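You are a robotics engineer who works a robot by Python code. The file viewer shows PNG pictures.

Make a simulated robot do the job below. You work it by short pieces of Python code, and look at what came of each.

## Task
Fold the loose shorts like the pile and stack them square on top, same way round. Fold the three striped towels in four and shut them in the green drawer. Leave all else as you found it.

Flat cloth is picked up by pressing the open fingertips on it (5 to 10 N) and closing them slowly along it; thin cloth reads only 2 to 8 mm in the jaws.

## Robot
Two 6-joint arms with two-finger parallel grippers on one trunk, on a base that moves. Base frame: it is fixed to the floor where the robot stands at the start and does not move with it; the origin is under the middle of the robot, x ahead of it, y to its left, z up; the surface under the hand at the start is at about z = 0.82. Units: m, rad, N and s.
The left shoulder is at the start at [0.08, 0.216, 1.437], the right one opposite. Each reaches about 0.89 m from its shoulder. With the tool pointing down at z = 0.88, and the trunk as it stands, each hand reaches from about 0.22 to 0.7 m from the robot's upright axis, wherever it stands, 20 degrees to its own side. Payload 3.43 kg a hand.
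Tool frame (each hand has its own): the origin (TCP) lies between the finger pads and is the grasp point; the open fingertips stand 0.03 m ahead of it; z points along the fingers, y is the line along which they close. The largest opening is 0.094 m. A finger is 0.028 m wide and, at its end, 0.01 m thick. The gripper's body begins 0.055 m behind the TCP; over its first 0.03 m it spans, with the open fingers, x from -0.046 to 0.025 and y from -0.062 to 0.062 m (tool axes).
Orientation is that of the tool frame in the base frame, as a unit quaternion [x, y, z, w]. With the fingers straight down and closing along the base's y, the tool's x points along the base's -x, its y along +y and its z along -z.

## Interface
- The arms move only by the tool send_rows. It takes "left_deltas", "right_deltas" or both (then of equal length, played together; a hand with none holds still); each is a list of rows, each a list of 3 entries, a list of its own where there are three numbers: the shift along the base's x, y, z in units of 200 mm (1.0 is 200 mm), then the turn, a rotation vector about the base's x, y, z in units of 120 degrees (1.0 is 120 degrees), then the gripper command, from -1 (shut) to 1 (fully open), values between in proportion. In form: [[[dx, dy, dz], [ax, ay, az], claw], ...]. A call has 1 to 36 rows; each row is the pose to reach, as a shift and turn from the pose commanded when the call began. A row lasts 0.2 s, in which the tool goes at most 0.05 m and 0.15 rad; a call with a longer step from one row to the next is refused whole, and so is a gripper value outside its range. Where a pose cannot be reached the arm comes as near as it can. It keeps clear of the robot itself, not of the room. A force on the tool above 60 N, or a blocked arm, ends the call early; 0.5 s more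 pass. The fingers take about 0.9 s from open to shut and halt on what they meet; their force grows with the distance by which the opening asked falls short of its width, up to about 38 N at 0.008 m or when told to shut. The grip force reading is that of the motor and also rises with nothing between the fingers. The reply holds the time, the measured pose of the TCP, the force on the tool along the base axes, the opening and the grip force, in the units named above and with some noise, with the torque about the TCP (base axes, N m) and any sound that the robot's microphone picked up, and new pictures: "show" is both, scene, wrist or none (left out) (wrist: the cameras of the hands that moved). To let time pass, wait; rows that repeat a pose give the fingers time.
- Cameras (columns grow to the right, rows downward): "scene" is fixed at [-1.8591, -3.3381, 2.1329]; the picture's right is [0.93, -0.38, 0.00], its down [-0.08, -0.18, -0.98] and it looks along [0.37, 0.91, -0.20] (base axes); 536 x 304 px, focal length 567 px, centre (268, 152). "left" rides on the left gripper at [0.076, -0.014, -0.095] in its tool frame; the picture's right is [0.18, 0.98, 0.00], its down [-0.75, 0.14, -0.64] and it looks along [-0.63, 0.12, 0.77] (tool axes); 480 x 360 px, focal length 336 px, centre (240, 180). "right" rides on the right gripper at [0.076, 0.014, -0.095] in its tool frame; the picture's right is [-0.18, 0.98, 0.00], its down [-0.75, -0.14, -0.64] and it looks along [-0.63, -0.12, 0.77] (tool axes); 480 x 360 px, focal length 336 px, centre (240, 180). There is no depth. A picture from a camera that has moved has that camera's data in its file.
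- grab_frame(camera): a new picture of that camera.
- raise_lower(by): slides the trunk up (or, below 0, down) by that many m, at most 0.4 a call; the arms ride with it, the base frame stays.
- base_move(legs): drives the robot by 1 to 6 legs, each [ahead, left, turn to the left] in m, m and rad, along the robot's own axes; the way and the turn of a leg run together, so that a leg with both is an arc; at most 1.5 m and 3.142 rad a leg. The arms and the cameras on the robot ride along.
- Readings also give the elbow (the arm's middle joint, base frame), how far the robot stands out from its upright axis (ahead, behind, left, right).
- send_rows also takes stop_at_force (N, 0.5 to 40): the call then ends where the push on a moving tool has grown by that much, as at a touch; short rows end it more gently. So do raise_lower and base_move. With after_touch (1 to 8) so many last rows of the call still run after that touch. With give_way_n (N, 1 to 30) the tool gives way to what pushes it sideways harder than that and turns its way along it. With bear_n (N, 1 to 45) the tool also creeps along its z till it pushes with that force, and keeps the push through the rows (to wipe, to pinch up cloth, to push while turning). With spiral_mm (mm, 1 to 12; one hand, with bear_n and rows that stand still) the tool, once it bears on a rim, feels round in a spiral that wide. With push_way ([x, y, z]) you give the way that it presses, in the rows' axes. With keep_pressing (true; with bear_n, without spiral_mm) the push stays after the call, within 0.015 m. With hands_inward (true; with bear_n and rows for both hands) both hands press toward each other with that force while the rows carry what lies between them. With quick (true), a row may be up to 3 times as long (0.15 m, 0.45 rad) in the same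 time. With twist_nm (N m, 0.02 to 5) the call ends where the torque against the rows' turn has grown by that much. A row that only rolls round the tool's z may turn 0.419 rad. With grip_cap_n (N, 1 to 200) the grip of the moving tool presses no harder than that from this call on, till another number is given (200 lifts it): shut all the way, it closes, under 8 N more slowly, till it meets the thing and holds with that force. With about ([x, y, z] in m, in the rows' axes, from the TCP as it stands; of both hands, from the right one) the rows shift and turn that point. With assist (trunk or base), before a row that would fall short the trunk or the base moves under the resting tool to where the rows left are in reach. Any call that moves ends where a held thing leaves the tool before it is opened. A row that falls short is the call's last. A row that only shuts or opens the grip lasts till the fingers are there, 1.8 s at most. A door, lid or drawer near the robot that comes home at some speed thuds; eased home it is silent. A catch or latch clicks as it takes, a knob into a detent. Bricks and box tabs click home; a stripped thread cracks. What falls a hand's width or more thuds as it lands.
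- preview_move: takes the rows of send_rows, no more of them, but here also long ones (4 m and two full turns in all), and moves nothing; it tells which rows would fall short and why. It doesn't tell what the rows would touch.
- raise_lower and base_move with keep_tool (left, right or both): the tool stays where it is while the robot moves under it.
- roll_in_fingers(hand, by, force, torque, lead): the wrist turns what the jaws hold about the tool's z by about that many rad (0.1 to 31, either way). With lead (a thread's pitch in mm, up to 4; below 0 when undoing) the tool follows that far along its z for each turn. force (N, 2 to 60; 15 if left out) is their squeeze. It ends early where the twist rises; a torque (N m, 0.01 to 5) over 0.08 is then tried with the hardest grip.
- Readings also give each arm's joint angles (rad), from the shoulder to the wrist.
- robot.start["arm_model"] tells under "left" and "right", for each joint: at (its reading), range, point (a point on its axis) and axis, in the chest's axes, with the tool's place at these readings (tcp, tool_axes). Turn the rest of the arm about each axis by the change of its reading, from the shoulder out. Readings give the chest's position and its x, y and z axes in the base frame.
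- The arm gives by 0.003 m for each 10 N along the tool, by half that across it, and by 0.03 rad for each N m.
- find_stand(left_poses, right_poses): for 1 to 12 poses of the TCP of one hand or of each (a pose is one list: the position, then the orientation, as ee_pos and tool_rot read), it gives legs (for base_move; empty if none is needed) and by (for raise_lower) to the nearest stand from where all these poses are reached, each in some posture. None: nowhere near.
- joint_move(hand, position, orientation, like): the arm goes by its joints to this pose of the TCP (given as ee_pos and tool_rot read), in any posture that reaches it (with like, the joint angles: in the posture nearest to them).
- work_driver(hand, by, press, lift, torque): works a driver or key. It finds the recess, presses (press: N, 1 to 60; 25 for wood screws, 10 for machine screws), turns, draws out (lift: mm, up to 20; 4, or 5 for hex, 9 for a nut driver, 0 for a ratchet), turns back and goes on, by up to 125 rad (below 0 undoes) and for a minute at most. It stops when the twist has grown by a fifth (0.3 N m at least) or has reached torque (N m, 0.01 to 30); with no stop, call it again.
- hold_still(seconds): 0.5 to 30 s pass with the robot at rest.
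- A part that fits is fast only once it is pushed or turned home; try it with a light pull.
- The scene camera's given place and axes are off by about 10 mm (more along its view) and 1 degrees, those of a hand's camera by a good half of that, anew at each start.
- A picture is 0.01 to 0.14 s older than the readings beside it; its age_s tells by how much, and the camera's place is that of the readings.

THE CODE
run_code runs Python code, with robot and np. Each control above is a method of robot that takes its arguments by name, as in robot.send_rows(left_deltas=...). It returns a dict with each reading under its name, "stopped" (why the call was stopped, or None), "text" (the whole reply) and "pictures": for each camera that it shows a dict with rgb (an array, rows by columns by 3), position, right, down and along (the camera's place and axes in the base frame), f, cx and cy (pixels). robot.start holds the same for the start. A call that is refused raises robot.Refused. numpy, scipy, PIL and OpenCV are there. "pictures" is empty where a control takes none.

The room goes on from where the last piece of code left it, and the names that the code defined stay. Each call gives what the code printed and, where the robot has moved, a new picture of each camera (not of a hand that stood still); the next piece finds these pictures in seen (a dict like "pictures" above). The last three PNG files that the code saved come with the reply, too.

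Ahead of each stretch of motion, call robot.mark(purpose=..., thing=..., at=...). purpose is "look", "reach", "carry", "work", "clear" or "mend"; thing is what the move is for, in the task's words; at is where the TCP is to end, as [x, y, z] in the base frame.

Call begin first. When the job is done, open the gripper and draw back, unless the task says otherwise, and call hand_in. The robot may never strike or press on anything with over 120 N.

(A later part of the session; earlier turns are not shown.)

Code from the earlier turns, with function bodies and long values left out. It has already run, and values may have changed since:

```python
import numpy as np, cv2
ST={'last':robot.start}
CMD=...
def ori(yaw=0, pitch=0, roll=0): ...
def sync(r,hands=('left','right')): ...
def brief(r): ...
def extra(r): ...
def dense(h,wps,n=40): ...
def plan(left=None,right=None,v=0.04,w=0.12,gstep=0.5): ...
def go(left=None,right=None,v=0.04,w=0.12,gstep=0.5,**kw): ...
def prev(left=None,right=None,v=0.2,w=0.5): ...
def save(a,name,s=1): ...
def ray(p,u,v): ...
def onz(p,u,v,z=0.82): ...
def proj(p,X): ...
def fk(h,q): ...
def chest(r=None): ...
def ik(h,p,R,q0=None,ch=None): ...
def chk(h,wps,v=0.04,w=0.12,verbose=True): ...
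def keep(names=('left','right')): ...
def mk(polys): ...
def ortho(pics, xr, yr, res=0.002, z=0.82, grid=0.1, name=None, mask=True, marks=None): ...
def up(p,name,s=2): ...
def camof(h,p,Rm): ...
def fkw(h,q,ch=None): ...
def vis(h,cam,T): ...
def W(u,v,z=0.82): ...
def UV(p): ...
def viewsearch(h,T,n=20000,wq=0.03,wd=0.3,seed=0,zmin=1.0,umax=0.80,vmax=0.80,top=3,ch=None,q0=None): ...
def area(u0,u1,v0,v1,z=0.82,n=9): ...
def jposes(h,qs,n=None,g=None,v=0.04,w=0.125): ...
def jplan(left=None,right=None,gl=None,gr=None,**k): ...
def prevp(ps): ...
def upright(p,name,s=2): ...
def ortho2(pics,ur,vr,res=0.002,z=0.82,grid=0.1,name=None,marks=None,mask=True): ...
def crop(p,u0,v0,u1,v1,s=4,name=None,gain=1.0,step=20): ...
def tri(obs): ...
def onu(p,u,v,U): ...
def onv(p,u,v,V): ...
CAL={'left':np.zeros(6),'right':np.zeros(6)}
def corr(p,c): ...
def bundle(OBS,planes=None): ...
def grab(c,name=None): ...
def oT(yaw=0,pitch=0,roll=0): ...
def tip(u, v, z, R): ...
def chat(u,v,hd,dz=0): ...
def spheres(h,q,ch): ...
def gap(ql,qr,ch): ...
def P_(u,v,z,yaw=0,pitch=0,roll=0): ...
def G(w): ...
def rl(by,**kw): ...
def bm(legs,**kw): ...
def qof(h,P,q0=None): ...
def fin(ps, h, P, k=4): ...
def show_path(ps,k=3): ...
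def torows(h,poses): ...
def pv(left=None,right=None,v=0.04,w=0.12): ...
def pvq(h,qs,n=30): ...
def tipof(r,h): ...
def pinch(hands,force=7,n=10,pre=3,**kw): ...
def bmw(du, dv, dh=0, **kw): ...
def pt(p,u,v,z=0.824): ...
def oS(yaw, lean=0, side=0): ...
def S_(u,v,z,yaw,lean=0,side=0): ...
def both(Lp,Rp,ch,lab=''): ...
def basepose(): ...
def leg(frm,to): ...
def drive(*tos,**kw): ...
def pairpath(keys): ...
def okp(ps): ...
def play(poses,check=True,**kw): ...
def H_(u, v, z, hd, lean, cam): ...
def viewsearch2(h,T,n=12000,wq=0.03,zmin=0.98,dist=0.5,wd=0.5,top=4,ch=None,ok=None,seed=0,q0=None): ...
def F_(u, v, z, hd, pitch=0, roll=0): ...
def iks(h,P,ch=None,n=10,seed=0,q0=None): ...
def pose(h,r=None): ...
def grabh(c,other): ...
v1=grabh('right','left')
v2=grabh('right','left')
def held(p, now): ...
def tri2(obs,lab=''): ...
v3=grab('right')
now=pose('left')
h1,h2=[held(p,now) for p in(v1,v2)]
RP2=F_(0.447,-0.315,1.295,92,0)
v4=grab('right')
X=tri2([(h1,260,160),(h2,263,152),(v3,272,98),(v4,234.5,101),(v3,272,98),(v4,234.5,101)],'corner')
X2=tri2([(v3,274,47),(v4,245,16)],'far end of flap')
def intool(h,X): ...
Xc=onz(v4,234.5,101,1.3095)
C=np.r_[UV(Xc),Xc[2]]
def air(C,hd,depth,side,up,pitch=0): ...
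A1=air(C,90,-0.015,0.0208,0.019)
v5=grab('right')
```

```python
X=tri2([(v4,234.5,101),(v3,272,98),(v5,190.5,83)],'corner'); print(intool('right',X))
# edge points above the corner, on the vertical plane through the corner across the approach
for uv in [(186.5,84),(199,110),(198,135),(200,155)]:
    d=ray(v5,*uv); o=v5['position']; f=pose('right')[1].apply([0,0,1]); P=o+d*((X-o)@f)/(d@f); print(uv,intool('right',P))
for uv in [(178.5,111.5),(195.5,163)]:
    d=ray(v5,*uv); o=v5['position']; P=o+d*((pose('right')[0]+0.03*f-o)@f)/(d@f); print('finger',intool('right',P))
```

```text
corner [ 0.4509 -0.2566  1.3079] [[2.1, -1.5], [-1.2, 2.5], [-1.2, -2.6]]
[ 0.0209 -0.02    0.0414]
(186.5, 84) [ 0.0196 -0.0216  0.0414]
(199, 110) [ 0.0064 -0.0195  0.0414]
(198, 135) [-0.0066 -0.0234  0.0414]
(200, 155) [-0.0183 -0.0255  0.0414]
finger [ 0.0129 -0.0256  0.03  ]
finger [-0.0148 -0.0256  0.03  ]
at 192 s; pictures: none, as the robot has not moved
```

```python
def rel(h,dx,dy,dz,g=None):
    p,R=CMD[h]['p'],CMD[h]['R']; return (p+R.apply([dx,dy,dz]),R,g)
r=go(right=[rel('right',0.008,-0.0018,0.004),rel('right',0.008,-0.0018,0.035)],v=0.005)
v6=grab('right'); crop(v6,100,0,340,240,4,'b',1.5,10)
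```

```text
t 193.9 stopped None
  left [0.5286, -0.0872, 1.5333] [0.749, -0.038, -0.036, 0.661] F [-1.7, -2.0, -0.7] w 0.0057 gf 5.2
  right [0.4698, -0.1919, 1.3205] [0.54, -0.459, -0.537, -0.458] F [-3.0, -0.4, 1.0] w 0.0496 gf 0.0
  > right joints allow a turn about the tool's z of: [3.84, -2.094]
at 195 s; pictures: scene, right, b.png
```

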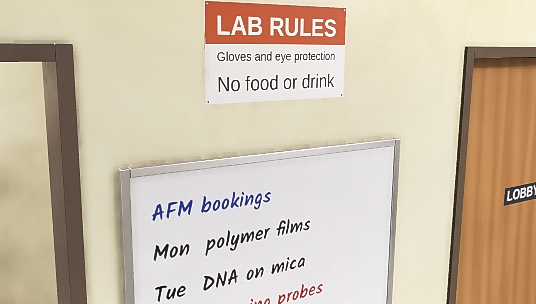

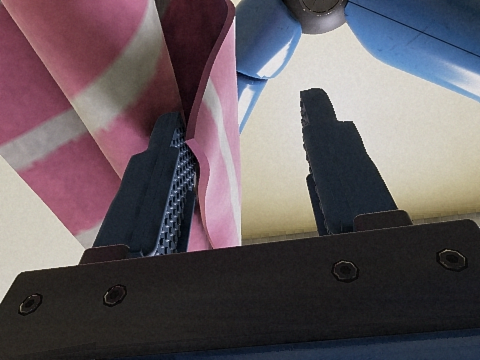

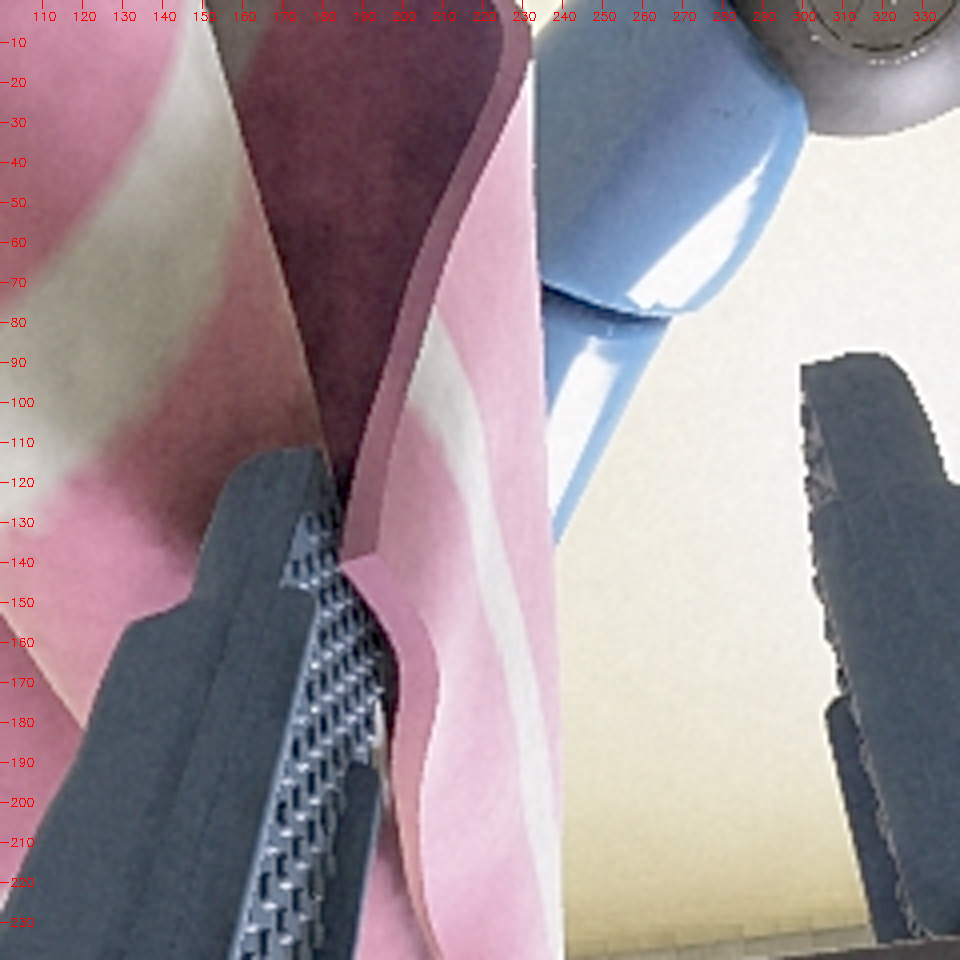

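```python
cam=corr(camof('right',np.zeros(3),np.eye(3)),CAL['right'])
for z in(0.0,0.0064,0.012,0.018): print(z,proj(cam,[0.013,-0.02,z])[0].round(1))
robot.mark(purpose='work',thing='the pink striped towel (grip the second corner)',at=CMD['right']['p'].tolist())
w1=rel('right',-0.004,0,0.008)
r=go(right=[w1,w1[:2]+(-1,),w1,w1,w1],v=0.004,gstep=0.2)
v7=grab('right'); crop(v7,100,0,340,240,4,'b',1.5,10)
```

```text
0.0 [182.9 150.7]
0.0064 [185.1 140.8]
0.012 [186.9 132.8]
0.018 [188.8 124.7]
t 199.6 stopped None
  left [0.5286, -0.0873, 1.5333] [0.749, -0.038, -0.036, 0.661] F [-1.9, -2.1, -0.8] w 0.0057 gf 5.3
  right [0.4681, -0.1834, 1.3246] [0.539, -0.459, -0.538, -0.457] F [-2.1, -0.1, 0.5] w 0.0065 gf 31.3
  > right joints allow a turn about the tool's z of: [3.84, -2.094]
at 201 s; pictures: scene, right, b.png
```

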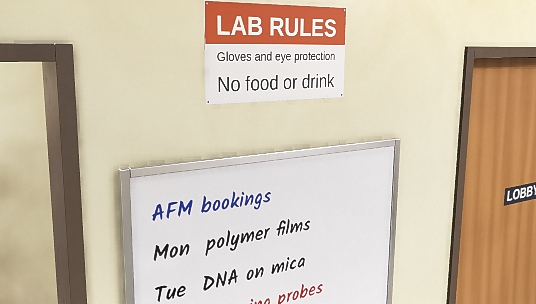

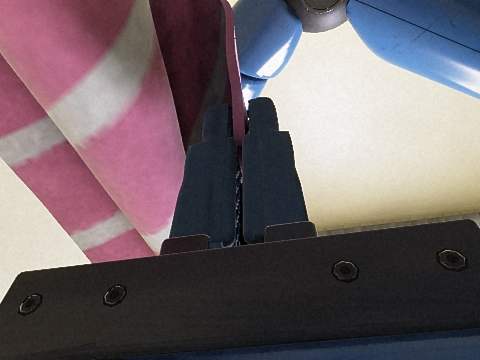

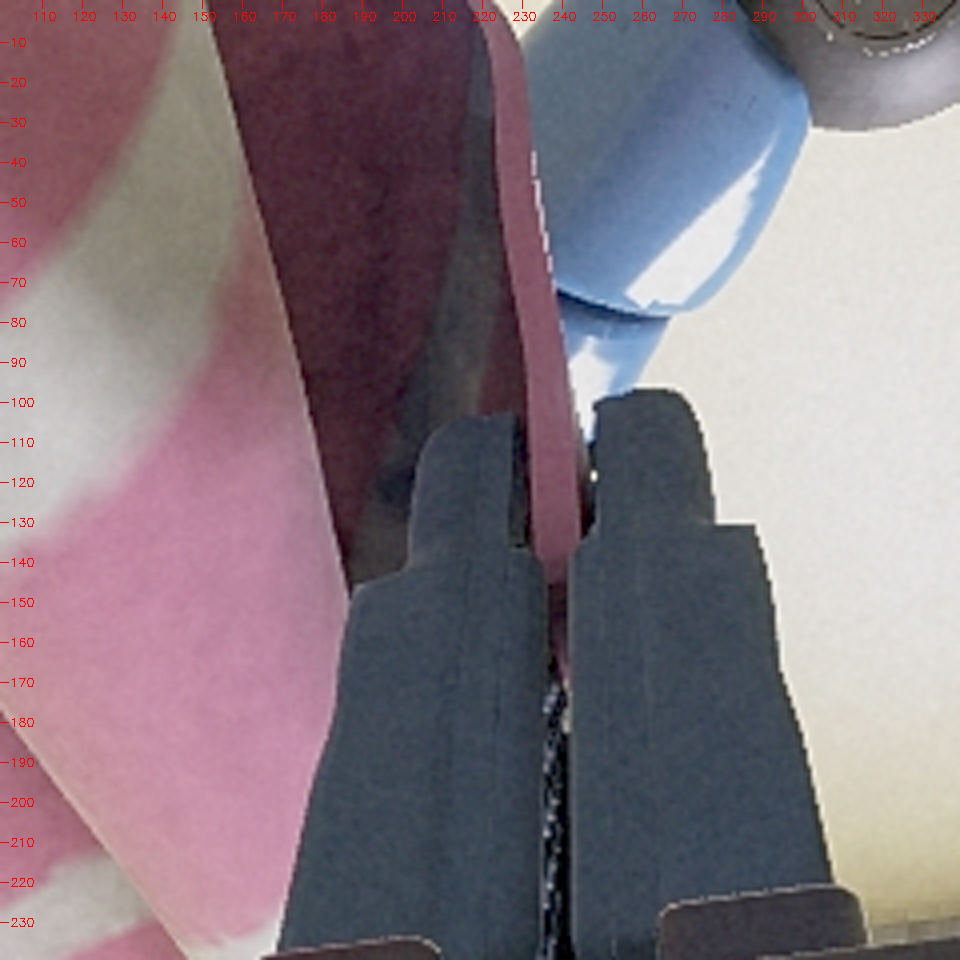

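```python
print(tipof(ST['last'],'left'),tipof(ST['last'],'right'))
LW=[H_(0.55,-0.15,1.51,-70,82,1),H_(0.59,-0.13,1.48,-35,80,1),H_(0.61,-0.13,1.44,0,75,1)]
RW=[F_(0.50,-0.245,1.33,62,-3,25),F_(0.56,-0.305,1.375,32,-8,58),H_(0.61,-0.345,1.44,0,75,-1)]
for l_,r_ in zip(LW,RW): both(l_,r_,chest())
ps=plan(left=LW,right=RW,v=0.02,w=0.09)
print([round(float(np.linalg.norm((a_[0]+0.03*a_[1].apply([0,0,1]))-(b_[0]+0.03*b_[1].apply([0,0,1])))),3) for a_,b_ in zip(ps['left'],ps['right'])]); prevp(ps)
```

```text
[ 0.5005 -0.1982  1.5296] [ 0.4333 -0.2248  1.3245]
 | l e0.000 m0.36 [ 0.21  0.75  2.    1.39 -1.65 -1.97] | r e0.000 m0.36 [-0.    0.13  2.2   1.18 -1.26 -1.17] gap 0.189
 | l e0.000 m0.28 [ 0.07  0.59  2.29  0.67 -1.54 -1.74] | r e0.000 m0.19 [-0.08  0.21  2.37  0.5  -1.21 -1.27] gap 0.185
 | l e0.000 m0.27 [-0.31  0.53  2.29 -0.3  -1.53 -1.47] | r e0.000 m0.27 [-0.32  0.53  2.3  -0.31 -1.53 -1.47] gap 0.115
[0.215, 0.213, 0.212, 0.21, 0.21, 0.209, 0.209, 0.21, 0.206, 0.204, 0.202, 0.2, 0.2, 0.2, 0.201, 0.203, 0.206, 0.204, 0.202, 0.201, 0.202, 0.204, 0.206, 0.21, 0.215]
every row is in reach
at 204 s; pictures: scene
```

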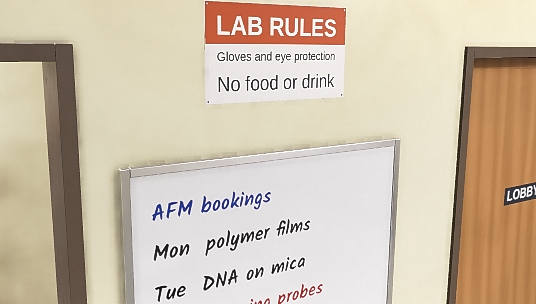

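```python
robot.mark(purpose='work',thing='the pink striped towel (spread it)',at=RW[-1][0].tolist())
r=play(ps)
a=grab('left');b=grab('right'); upright(b,'b',1.7); upright(a,'a',1.7)
```

```text
t 210.5 stopped None
  left [0.5944, -0.0352, 1.4473] [0.514, 0.603, 0.465, 0.394] F [-2.6, 3.0, 3.0] w 0.0055 gf 4.7
  right [0.6277, -0.248, 1.4476] [0.601, -0.517, 0.395, -0.464] F [-1.9, -1.4, -0.8] w 0.0029 gf 38.1
  > left joints allow a turn about the tool's z of: [1.396, -4.363]
  > right joints allow a turn about the tool's z of: [4.363, -1.396]
at 212 s; pictures: scene, right, left, b.png, a.png
```

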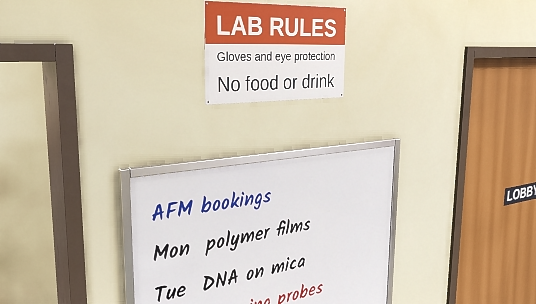

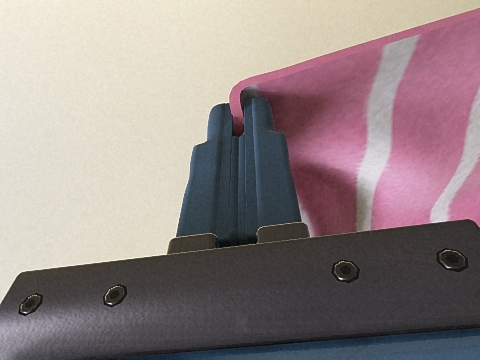

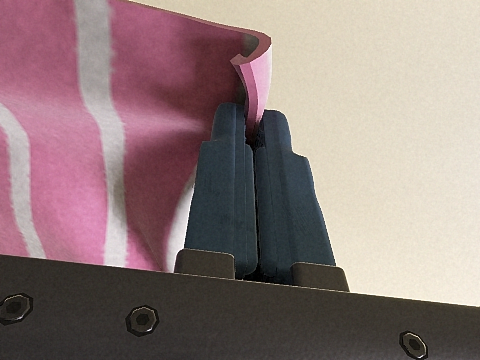

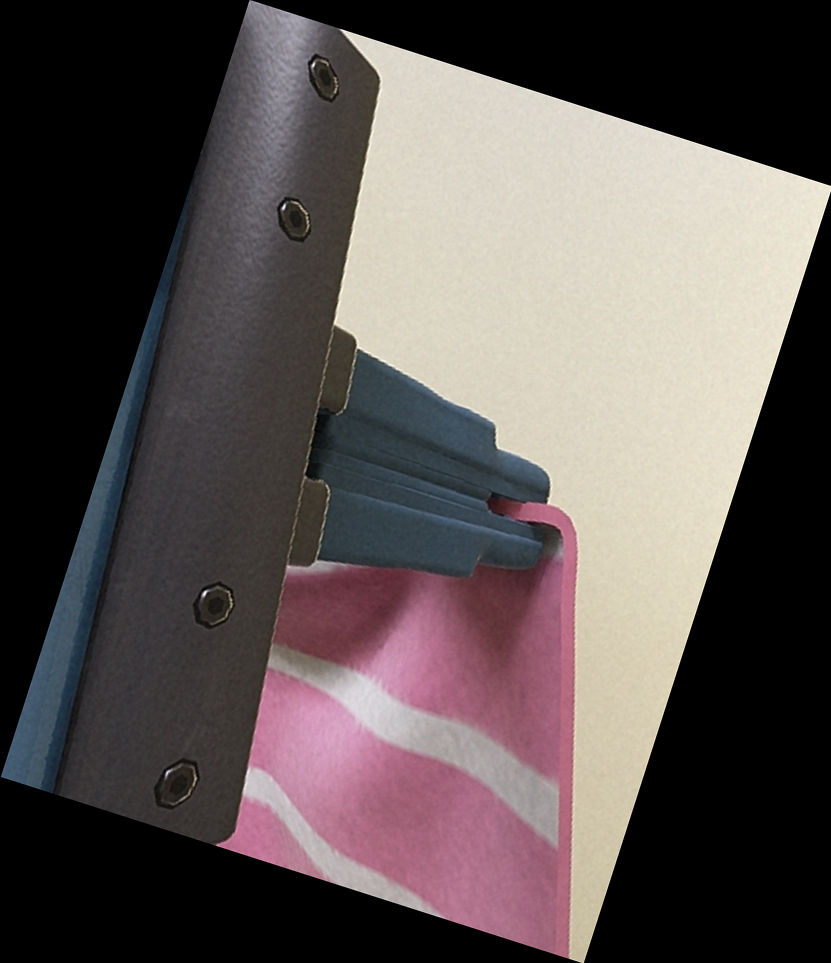

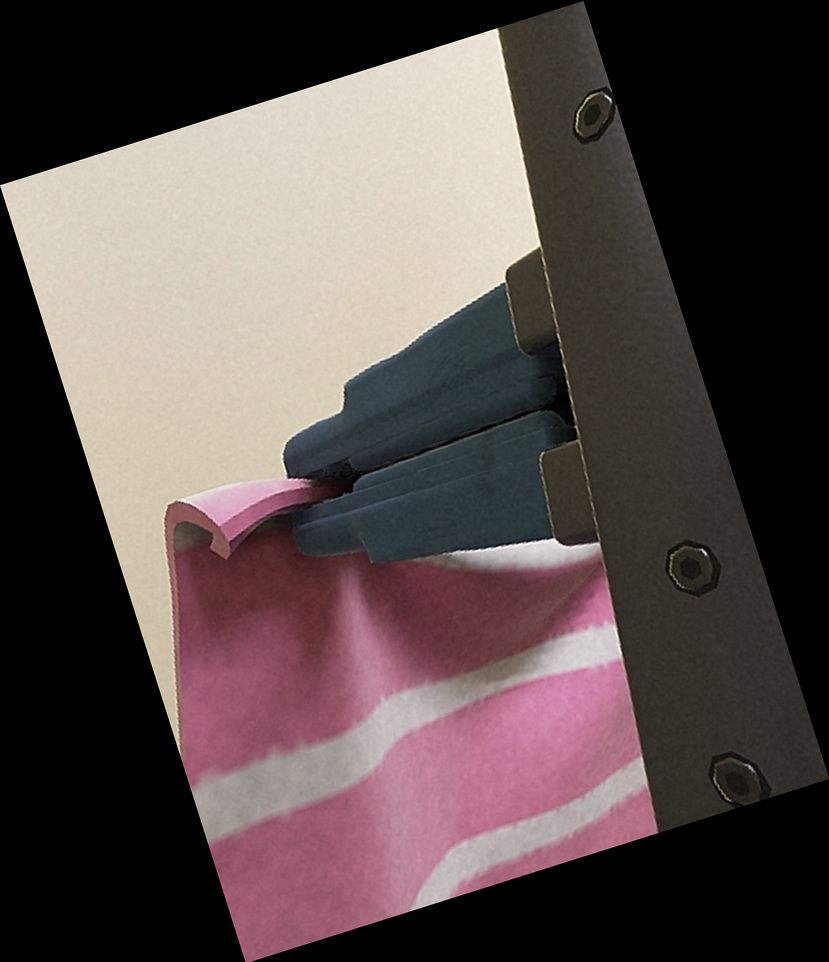

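```python
def pair(u,z,lean,vl,vr,du=0):
    return H_(u+du,vl,z,0,lean,1),H_(u,vr,z,0,lean,-1)
VL,VR=-0.123,-0.354
L_,R_=pair(0.63,1.36,50,VL,VR); both(L_,R_,chest())
robot.mark(purpose='work',thing='the pink striped towel (lay it flat)',at=R_[0].tolist())
r=go(left=[L_],right=[R_],v=0.015,w=0.07)
a=grab('left');b=grab('right'); upright(b,'b',1.7); upright(a,'a',1.7)
```

```text
| l e0.000 m0.16 [-0.25  0.64  2.07 -0.19 -1.85 -1.47] | r e0.000 m0.15 [-0.24  0.64  2.08 -0.2  -1.85 -1.47] gap 0.131
t 215.4 stopped None
  left [0.6191, -0.0243, 1.3782] [0.587, 0.69, 0.321, 0.275] F [-2.0, 0.7, 3.3] w 0.0055 gf 4.6
  right [0.655, -0.2524, 1.3793] [0.688, -0.589, 0.276, -0.322] F [-2.1, -1.6, 0.3] w 0.0029 gf 38.3
  > left joints allow a turn about the tool's z of: [1.396, -4.363]
  > right joints allow a turn about the tool's z of: [4.363, -1.396]
at 217 s; pictures: scene, right, left, b.png, a.png
```

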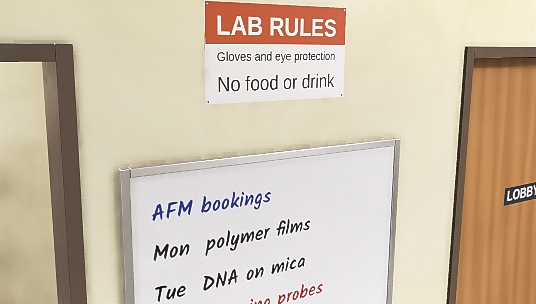

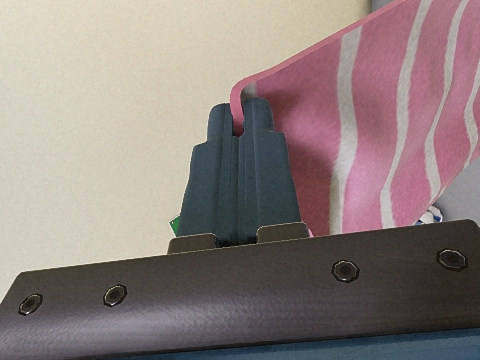

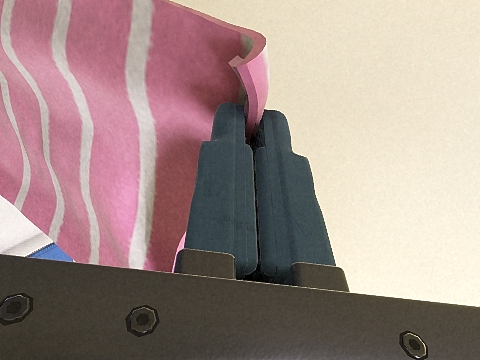

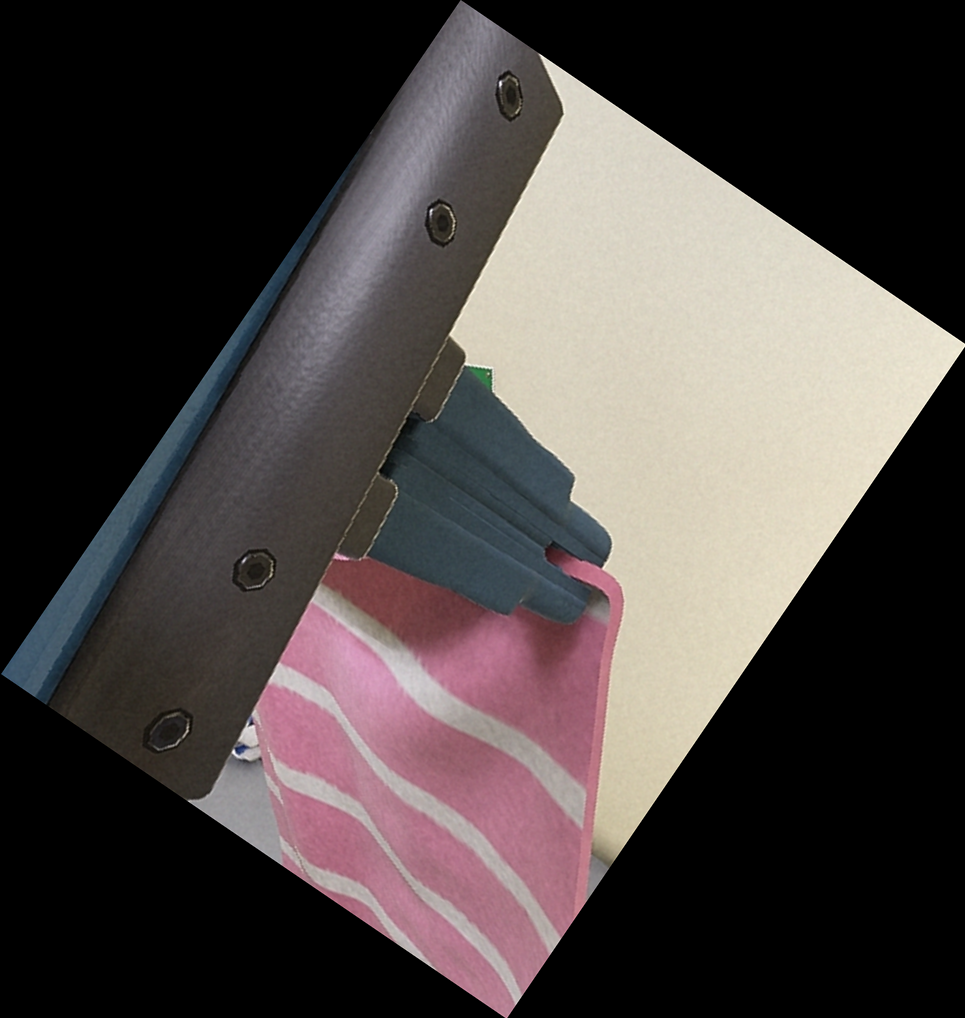

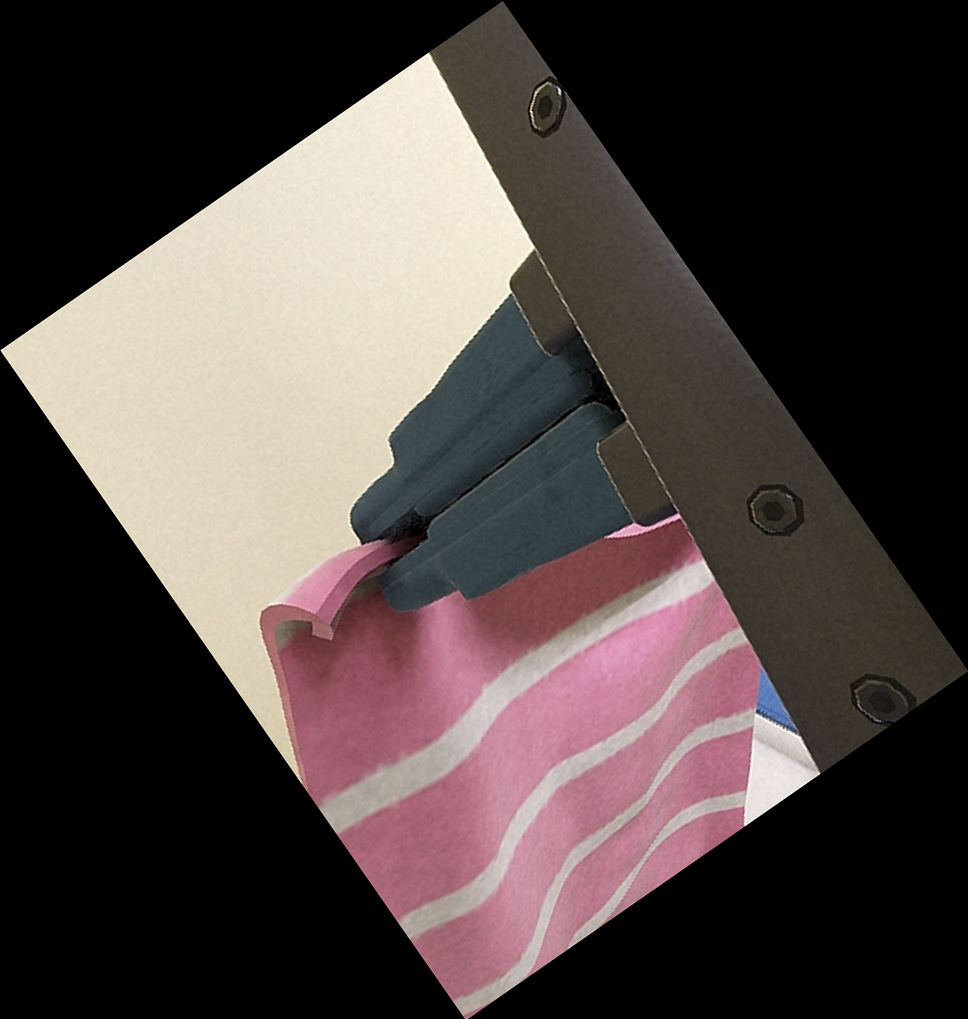

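```python
keys=[(0.63,1.315,45),(0.57,1.26,42),(0.46,1.175,37),(0.345,1.075,30)]
PP=[pair(u,z,l,VL,VR) for u,z,l in keys]
for l_,r_ in PP: both(l_,r_,chest())
r=go(left=[p[0] for p in PP],right=[p[1] for p in PP],v=0.02,w=0.07)
a=grab('left');b=grab('right'); upright(b,'b',1.7); upright(a,'a',1.7)
```

```text
| l e0.000 m0.17 [-0.24  0.59  2.02 -0.17 -1.84 -1.45] | r e0.000 m0.17 [-0.24  0.59  2.02 -0.18 -1.84 -1.45] gap 0.131
 | l e0.000 m0.15 [-0.27  0.4   2.18 -0.19 -1.86 -1.42] | r e0.000 m0.15 [-0.27  0.4   2.18 -0.19 -1.86 -1.42] gap 0.131
 | l e0.000 m0.17 [-0.36  0.04  2.39 -0.22 -1.81 -1.34] | r e0.000 m0.17 [-0.36  0.04  2.4  -0.22 -1.82 -1.33] gap 0.131
 | l e0.000 m0.12 [-0.51 -0.35  2.44 -0.25 -1.62 -1.13] | r e0.000 m0.12 [-0.52 -0.35  2.45 -0.25 -1.63 -1.12] gap 0.131
t 221.8 stopped None
  left [0.3456, -0.0681, 1.1007] [0.626, 0.736, 0.196, 0.168] F [0.5, 2.5, 0.8] w 0.0053 gf 4.4
  right [0.3814, -0.2961, 1.1009] [0.735, -0.627, 0.168, -0.197] F [-1.1, -1.3, 0.3] w 0.0029 gf 38.3
  > left joints allow a turn about the tool's z of: [1.745, -4.014]
  > right joints allow a turn about the tool's z of: [4.014, -1.745]
at 223 s; pictures: scene, right, left, b.png, a.png
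```

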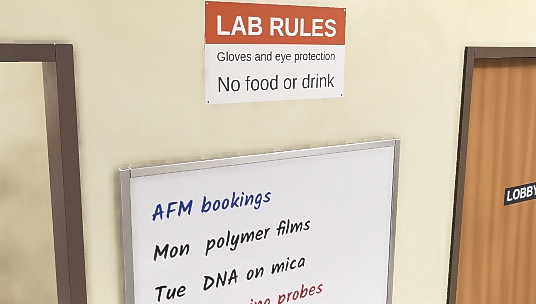

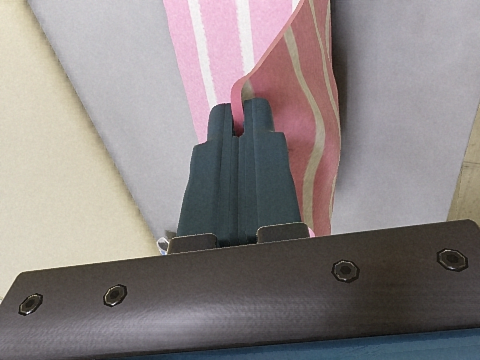

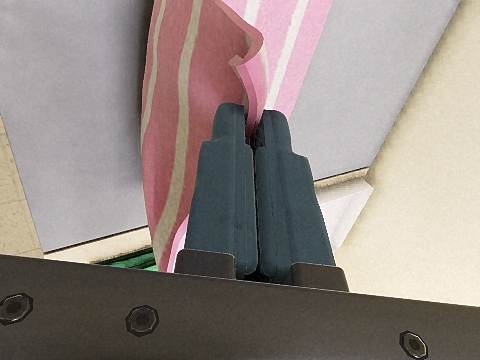

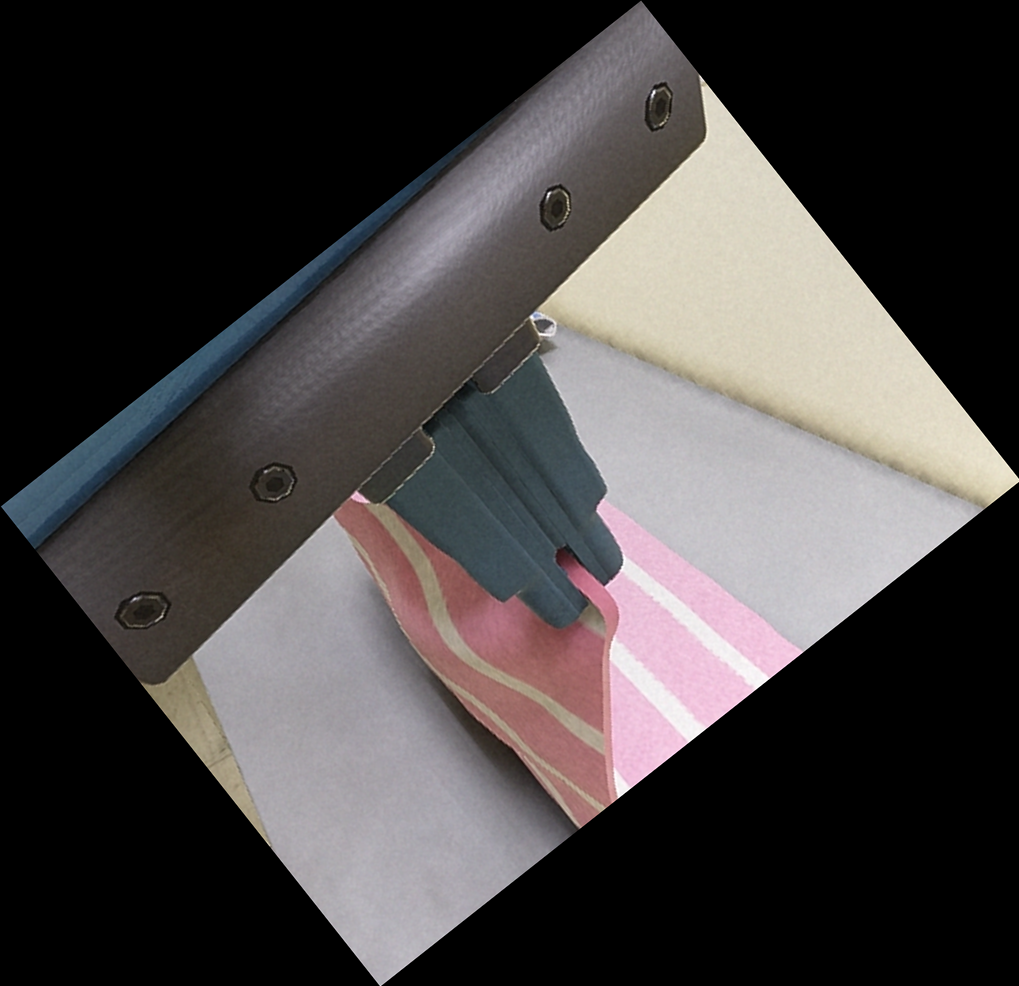

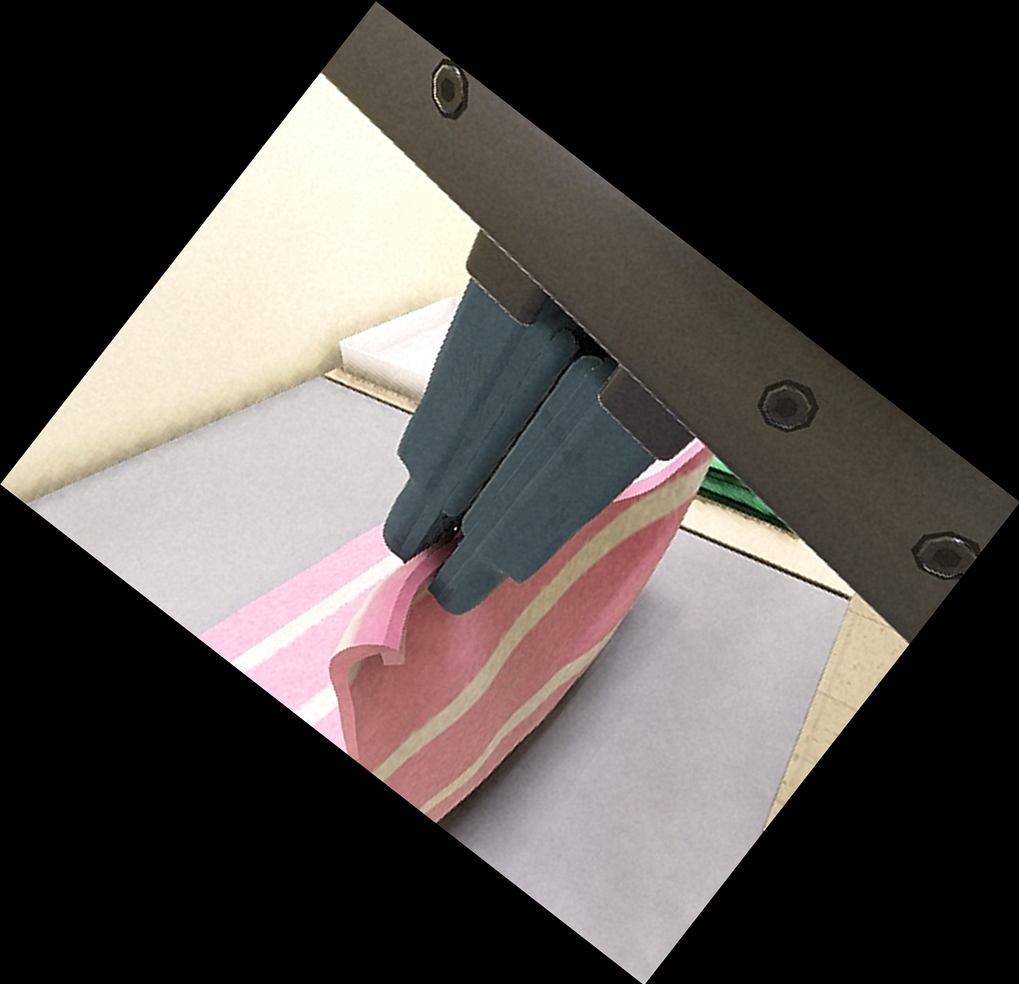

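```python
print([pt(b,*uv,0.825) for uv in[(163,0),(193,135)]],[pt(a,*uv,0.825) for uv in[(333,0),(290,117)]])
keys=[(0.43,1.02,18),(0.51,0.945,6)]
PP=[pair(u,z,l,VL,VR) for u,z,l in keys]
for l_,r_ in PP: both(l_,r_,chest())
robot.mark(purpose='work',thing='the pink striped towel (first fold)',at=PP[-1][1][0].tolist())
r=go(left=[p[0] for p in PP],right=[p[1] for p in PP],v=0.02,w=0.07)
a=grab('left');b=grab('right')
ortho2([a],(0.3,0.75),(-0.45,0.0),res=0.0006,z=0.825,grid=0.05,name='a',mask=False);ortho2([b],(0.3,0.75),(-0.45,0.0),res=0.0006,z=0.825,grid=0.05,name='b',mask=False);
```

```text
[array([ 0.607, -0.351]), array([ 0.629, -0.142])] [array([ 0.625, -0.124]), array([ 0.616, -0.293])]
 | l e0.000 m0.30 [-0.32 -0.05  2.06 -0.1  -1.71 -1.29] | r e0.000 m0.30 [-0.31 -0.05  2.06 -0.1  -1.71 -1.28] gap 0.131
 | l e0.000 m0.38 [-0.23  0.26  1.48 -0.02 -1.63 -1.35] | r e0.000 m0.37 [-0.22  0.25  1.48 -0.02 -1.63 -1.35] gap 0.131
t 226.0 stopped None
  left [0.52, -0.0403, 0.9746] [0.647, 0.761, 0.039, 0.035] F [-0.8, 2.2, 0.4] w 0.0053 gf 4.5
  right [0.5561, -0.2684, 0.9754] [0.76, -0.647, 0.034, -0.041] F [-1.1, -1.3, -0.9] w 0.0029 gf 38.1
  > left joints allow a turn about the tool's z of: [1.571, -4.363]
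  > right joints allow a turn about the tool's z of: [4.189, -1.571]
at 226 s; pictures: scene, right, left, a.png, b.png
```

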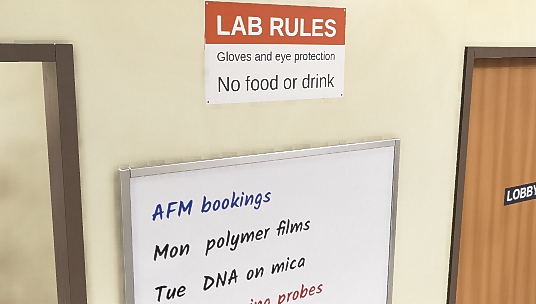

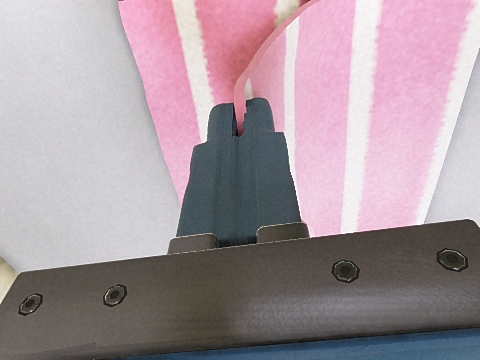

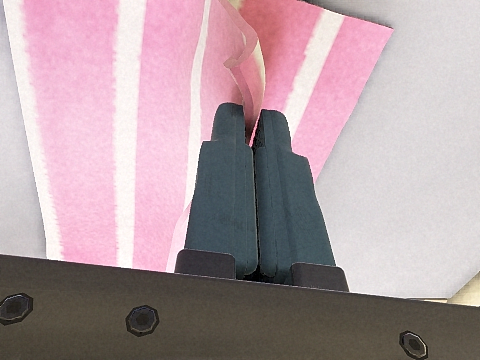

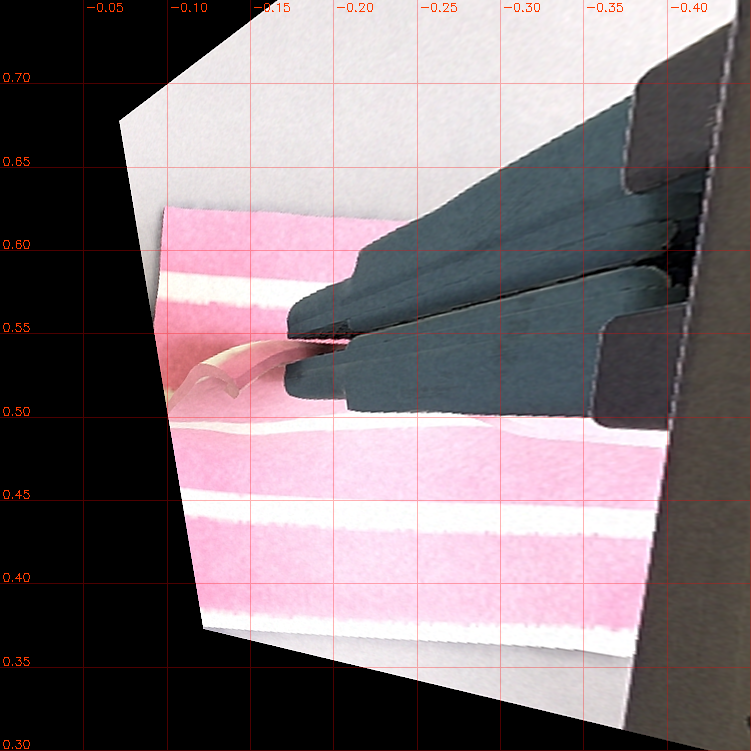

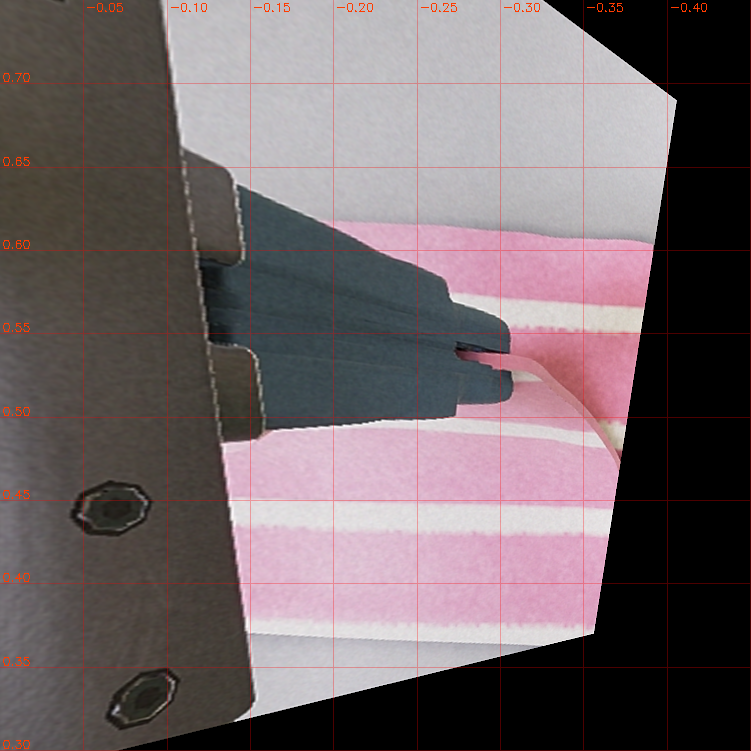

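```python
r=rl(-0.13,keep_tool='both')
def pair2(ul,vl,ur,vr,z,lean,hd=0):
    return H_(ul,vl,z,hd,lean,1),H_(ur,vr,z,hd,lean,-1)
PP=[pair2(0.565,-0.131,0.555,-0.367,0.88,-8,-2),pair2(0.587,-0.135,0.572,-0.373,0.841,-20,-4)]
for l_,r_ in PP: both(l_,r_,chest())
robot.mark(purpose='work',thing='the pink striped towel (first fold)',at=PP[-1][1][0].tolist())
r=go(left=[p[0] for p in PP],right=[p[1] for p in PP],v=0.014,w=0.07)
a=grab('left');b=grab('right'); save(a['rgb'],'a',2); save(b['rgb'],'b',2)
print(tipof(r,'left'),tipof(r,'right'))
```

```text
t 228.5 stopped None
  left [0.5203, -0.0402, 0.975] [0.648, 0.76, 0.039, 0.036] F [-0.9, -1.1, 1.6] w 0.0053 gf 4.5
  right [0.5564, -0.2683, 0.9752] [0.76, -0.647, 0.034, -0.041] F [-0.4, -0.7, -0.2] w 0.0029 gf 38.5
 | l e0.000 m0.15 [-0.2   0.61  1.11  0.02 -1.86 -1.41] | r e0.000 m0.11 [-0.16  0.56  1.2   0.03 -1.9  -1.37] gap 0.136
 | l e0.016 m0.18 [-0.19  1.    0.22  0.04 -1.54 -1.46] | r e0.000 m0.32 [-0.12  0.92  0.36  0.07 -1.62 -1.38] gap 0.141
Traceback (most recent call last):
  File "code86", line 8, in <module>
    r=go(left=[p[0] for p in PP],right=[p[1] for p in PP],v=0.014,w=0.07)
  File "code2", line 71, in go
    return play(plan(left,right,v,w,gstep),**kw)
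  File "code61", line 10, in play
    if not ok: raise RuntimeError('NOT PLAYED: '+t)
               ^^^^^^^^^^^^^^^^^^^^^^^^^^^^^^^^^^^^
RuntimeError: NOT PLAYED: left hand would fall short: row 11 (row 11: the arm is stretched; short by 0.011 m and 0.052 rad; the last pose is in reach with the trunk moved by -0.05 m; with assist the robot looks for a place from which the rows are in reach)
at 229 s; pictures: scene
```

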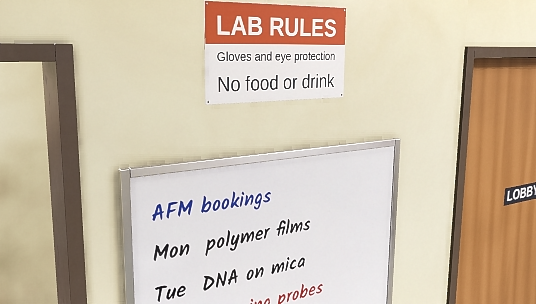

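```python
PP=[pair2(0.565,-0.131,0.555,-0.367,0.88,-6,-2),pair2(0.587,-0.135,0.572,-0.373,0.839,-13,-4)]
for l_,r_ in PP: both(l_,r_,chest())
r=go(left=[p[0] for p in PP],right=[p[1] for p in PP],v=0.014,w=0.07)
a=grab('left');b=grab('right'); save(a['rgb'],'a',2); save(b['rgb'],'b',2)
print(tipof(r,'left'),tipof(r,'right'))
```

```text
| l e0.000 m0.16 [-0.2   0.59  1.16  0.02 -1.85 -1.4 ] | r e0.000 m0.12 [-0.16  0.53  1.25  0.02 -1.88 -1.37] gap 0.136
 | l e0.000 m0.41 [-0.2   0.85  0.53  0.03 -1.6  -1.45] | r e0.000 m0.28 [-0.13  0.71  0.8   0.05 -1.73 -1.36] gap 0.138
t 232.1 stopped None
  left [0.6072, -0.0391, 0.8674] [0.671, 0.733, -0.081, -0.078] F [1.2, -1.5, 1.2] w 0.0053 gf 3.9
  right [0.6303, -0.2772, 0.8669] [0.731, -0.673, -0.075, 0.085] F [-1.2, -0.5, 0.3] w 0.0029 gf 38.2
  > left joints allow a turn about the tool's z of: [1.571, -4.363]
  > right joints allow a turn about the tool's z of: [4.363, -1.571]
[ 0.5868 -0.1336  0.8382] [ 0.572  -0.3726  0.8377]
at 232 s; pictures: scene, right, left, a.png, b.png
```

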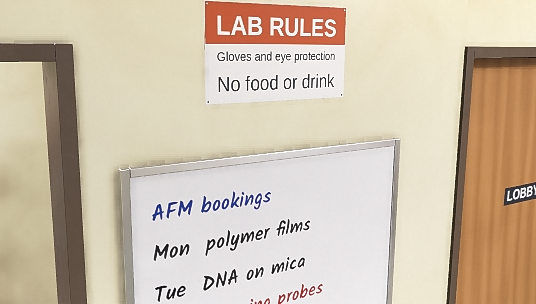

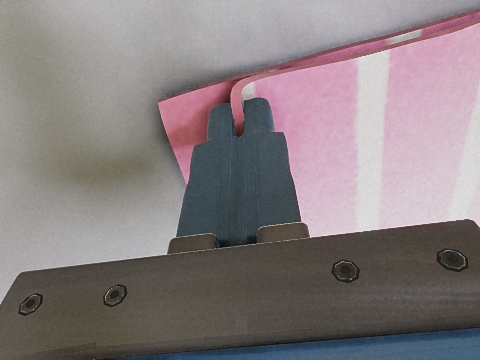

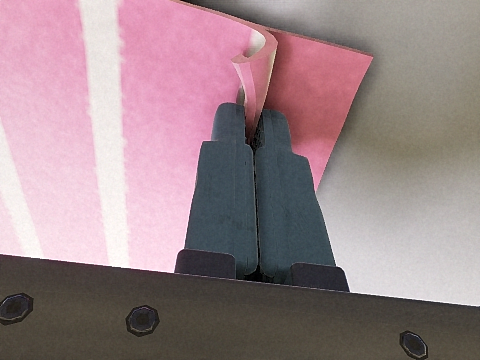

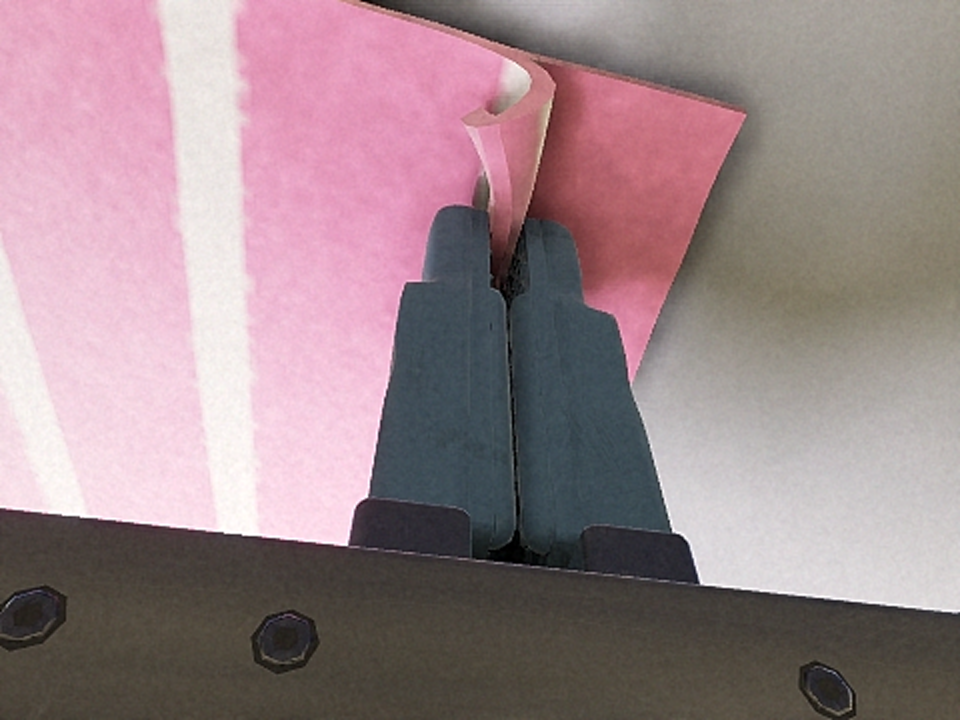

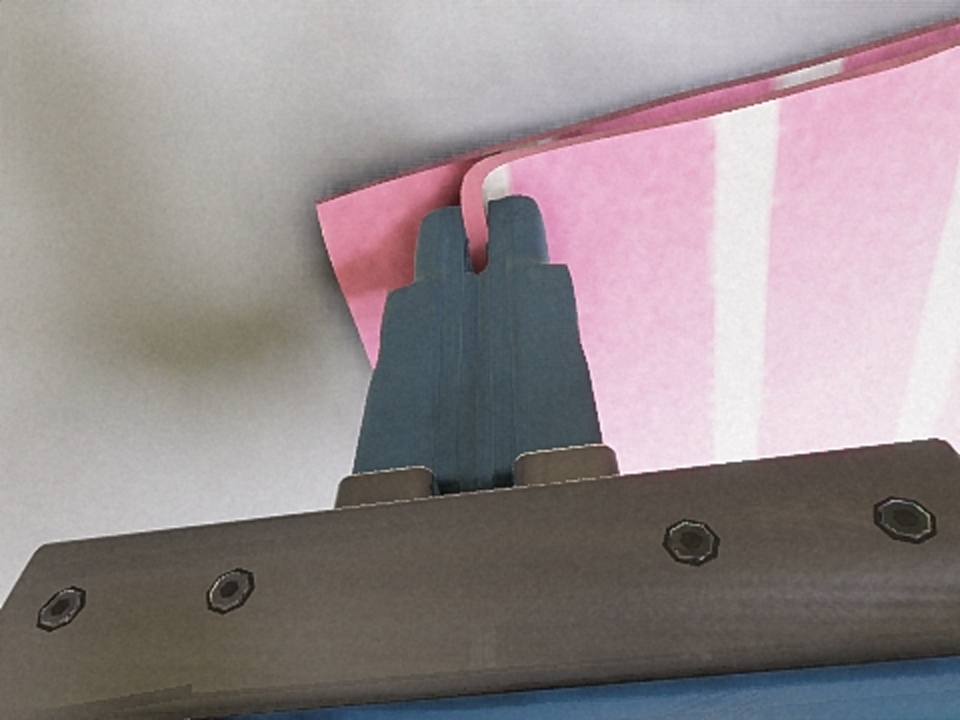

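```python
print(pt(b,372,55,0.829),pt(b,405,35,0.825))
P1=pair2(0.587,-0.135,0.570,-0.373,0.846,-10,-4); P2=pair2(0.59,-0.135,0.575,-0.373,0.85,-6,-4); P3=pair2(0.56,-0.125,0.55,-0.373,0.93,2,-2)
robot.mark(purpose='clear',thing='the pink striped towel',at=P3[1][0].tolist())
r=go(left=[P1[0]+(0,),P2[0]+(1,),P3[0]],right=[P1[1]+(0,),P2[1]+(1,),P3[1]],v=0.025,w=0.08,gstep=0.34)
a=grab('left');b=grab('right'); save(a['rgb'],'a',2); save(b['rgb'],'b',2)
ortho2([a,b],(0.3,0.75),(-0.45,0.0),res=0.0006,z=0.828,grid=0.05,name='c');
```

```text
[ 0.506 -0.382] [ 0.488 -0.384]
t 235.2 stopped None
  left [0.5708, -0.0341, 0.9584] [0.661, 0.751, 0.014, 0.01] F [-1.1, 0.5, 1.1] w 0.0941 gf 0.2
  right [0.6007, -0.2814, 0.9592] [0.748, -0.663, 0.012, -0.014] F [-1.5, -1.1, -0.8] w 0.0941 gf 0.1
  > left joints allow a turn about the tool's z of: [1.571, -4.363]
  > right joints allow a turn about the tool's z of: [4.363, -1.571]
at 235 s; pictures: scene, right, left, a.png, b.png, c.png
```

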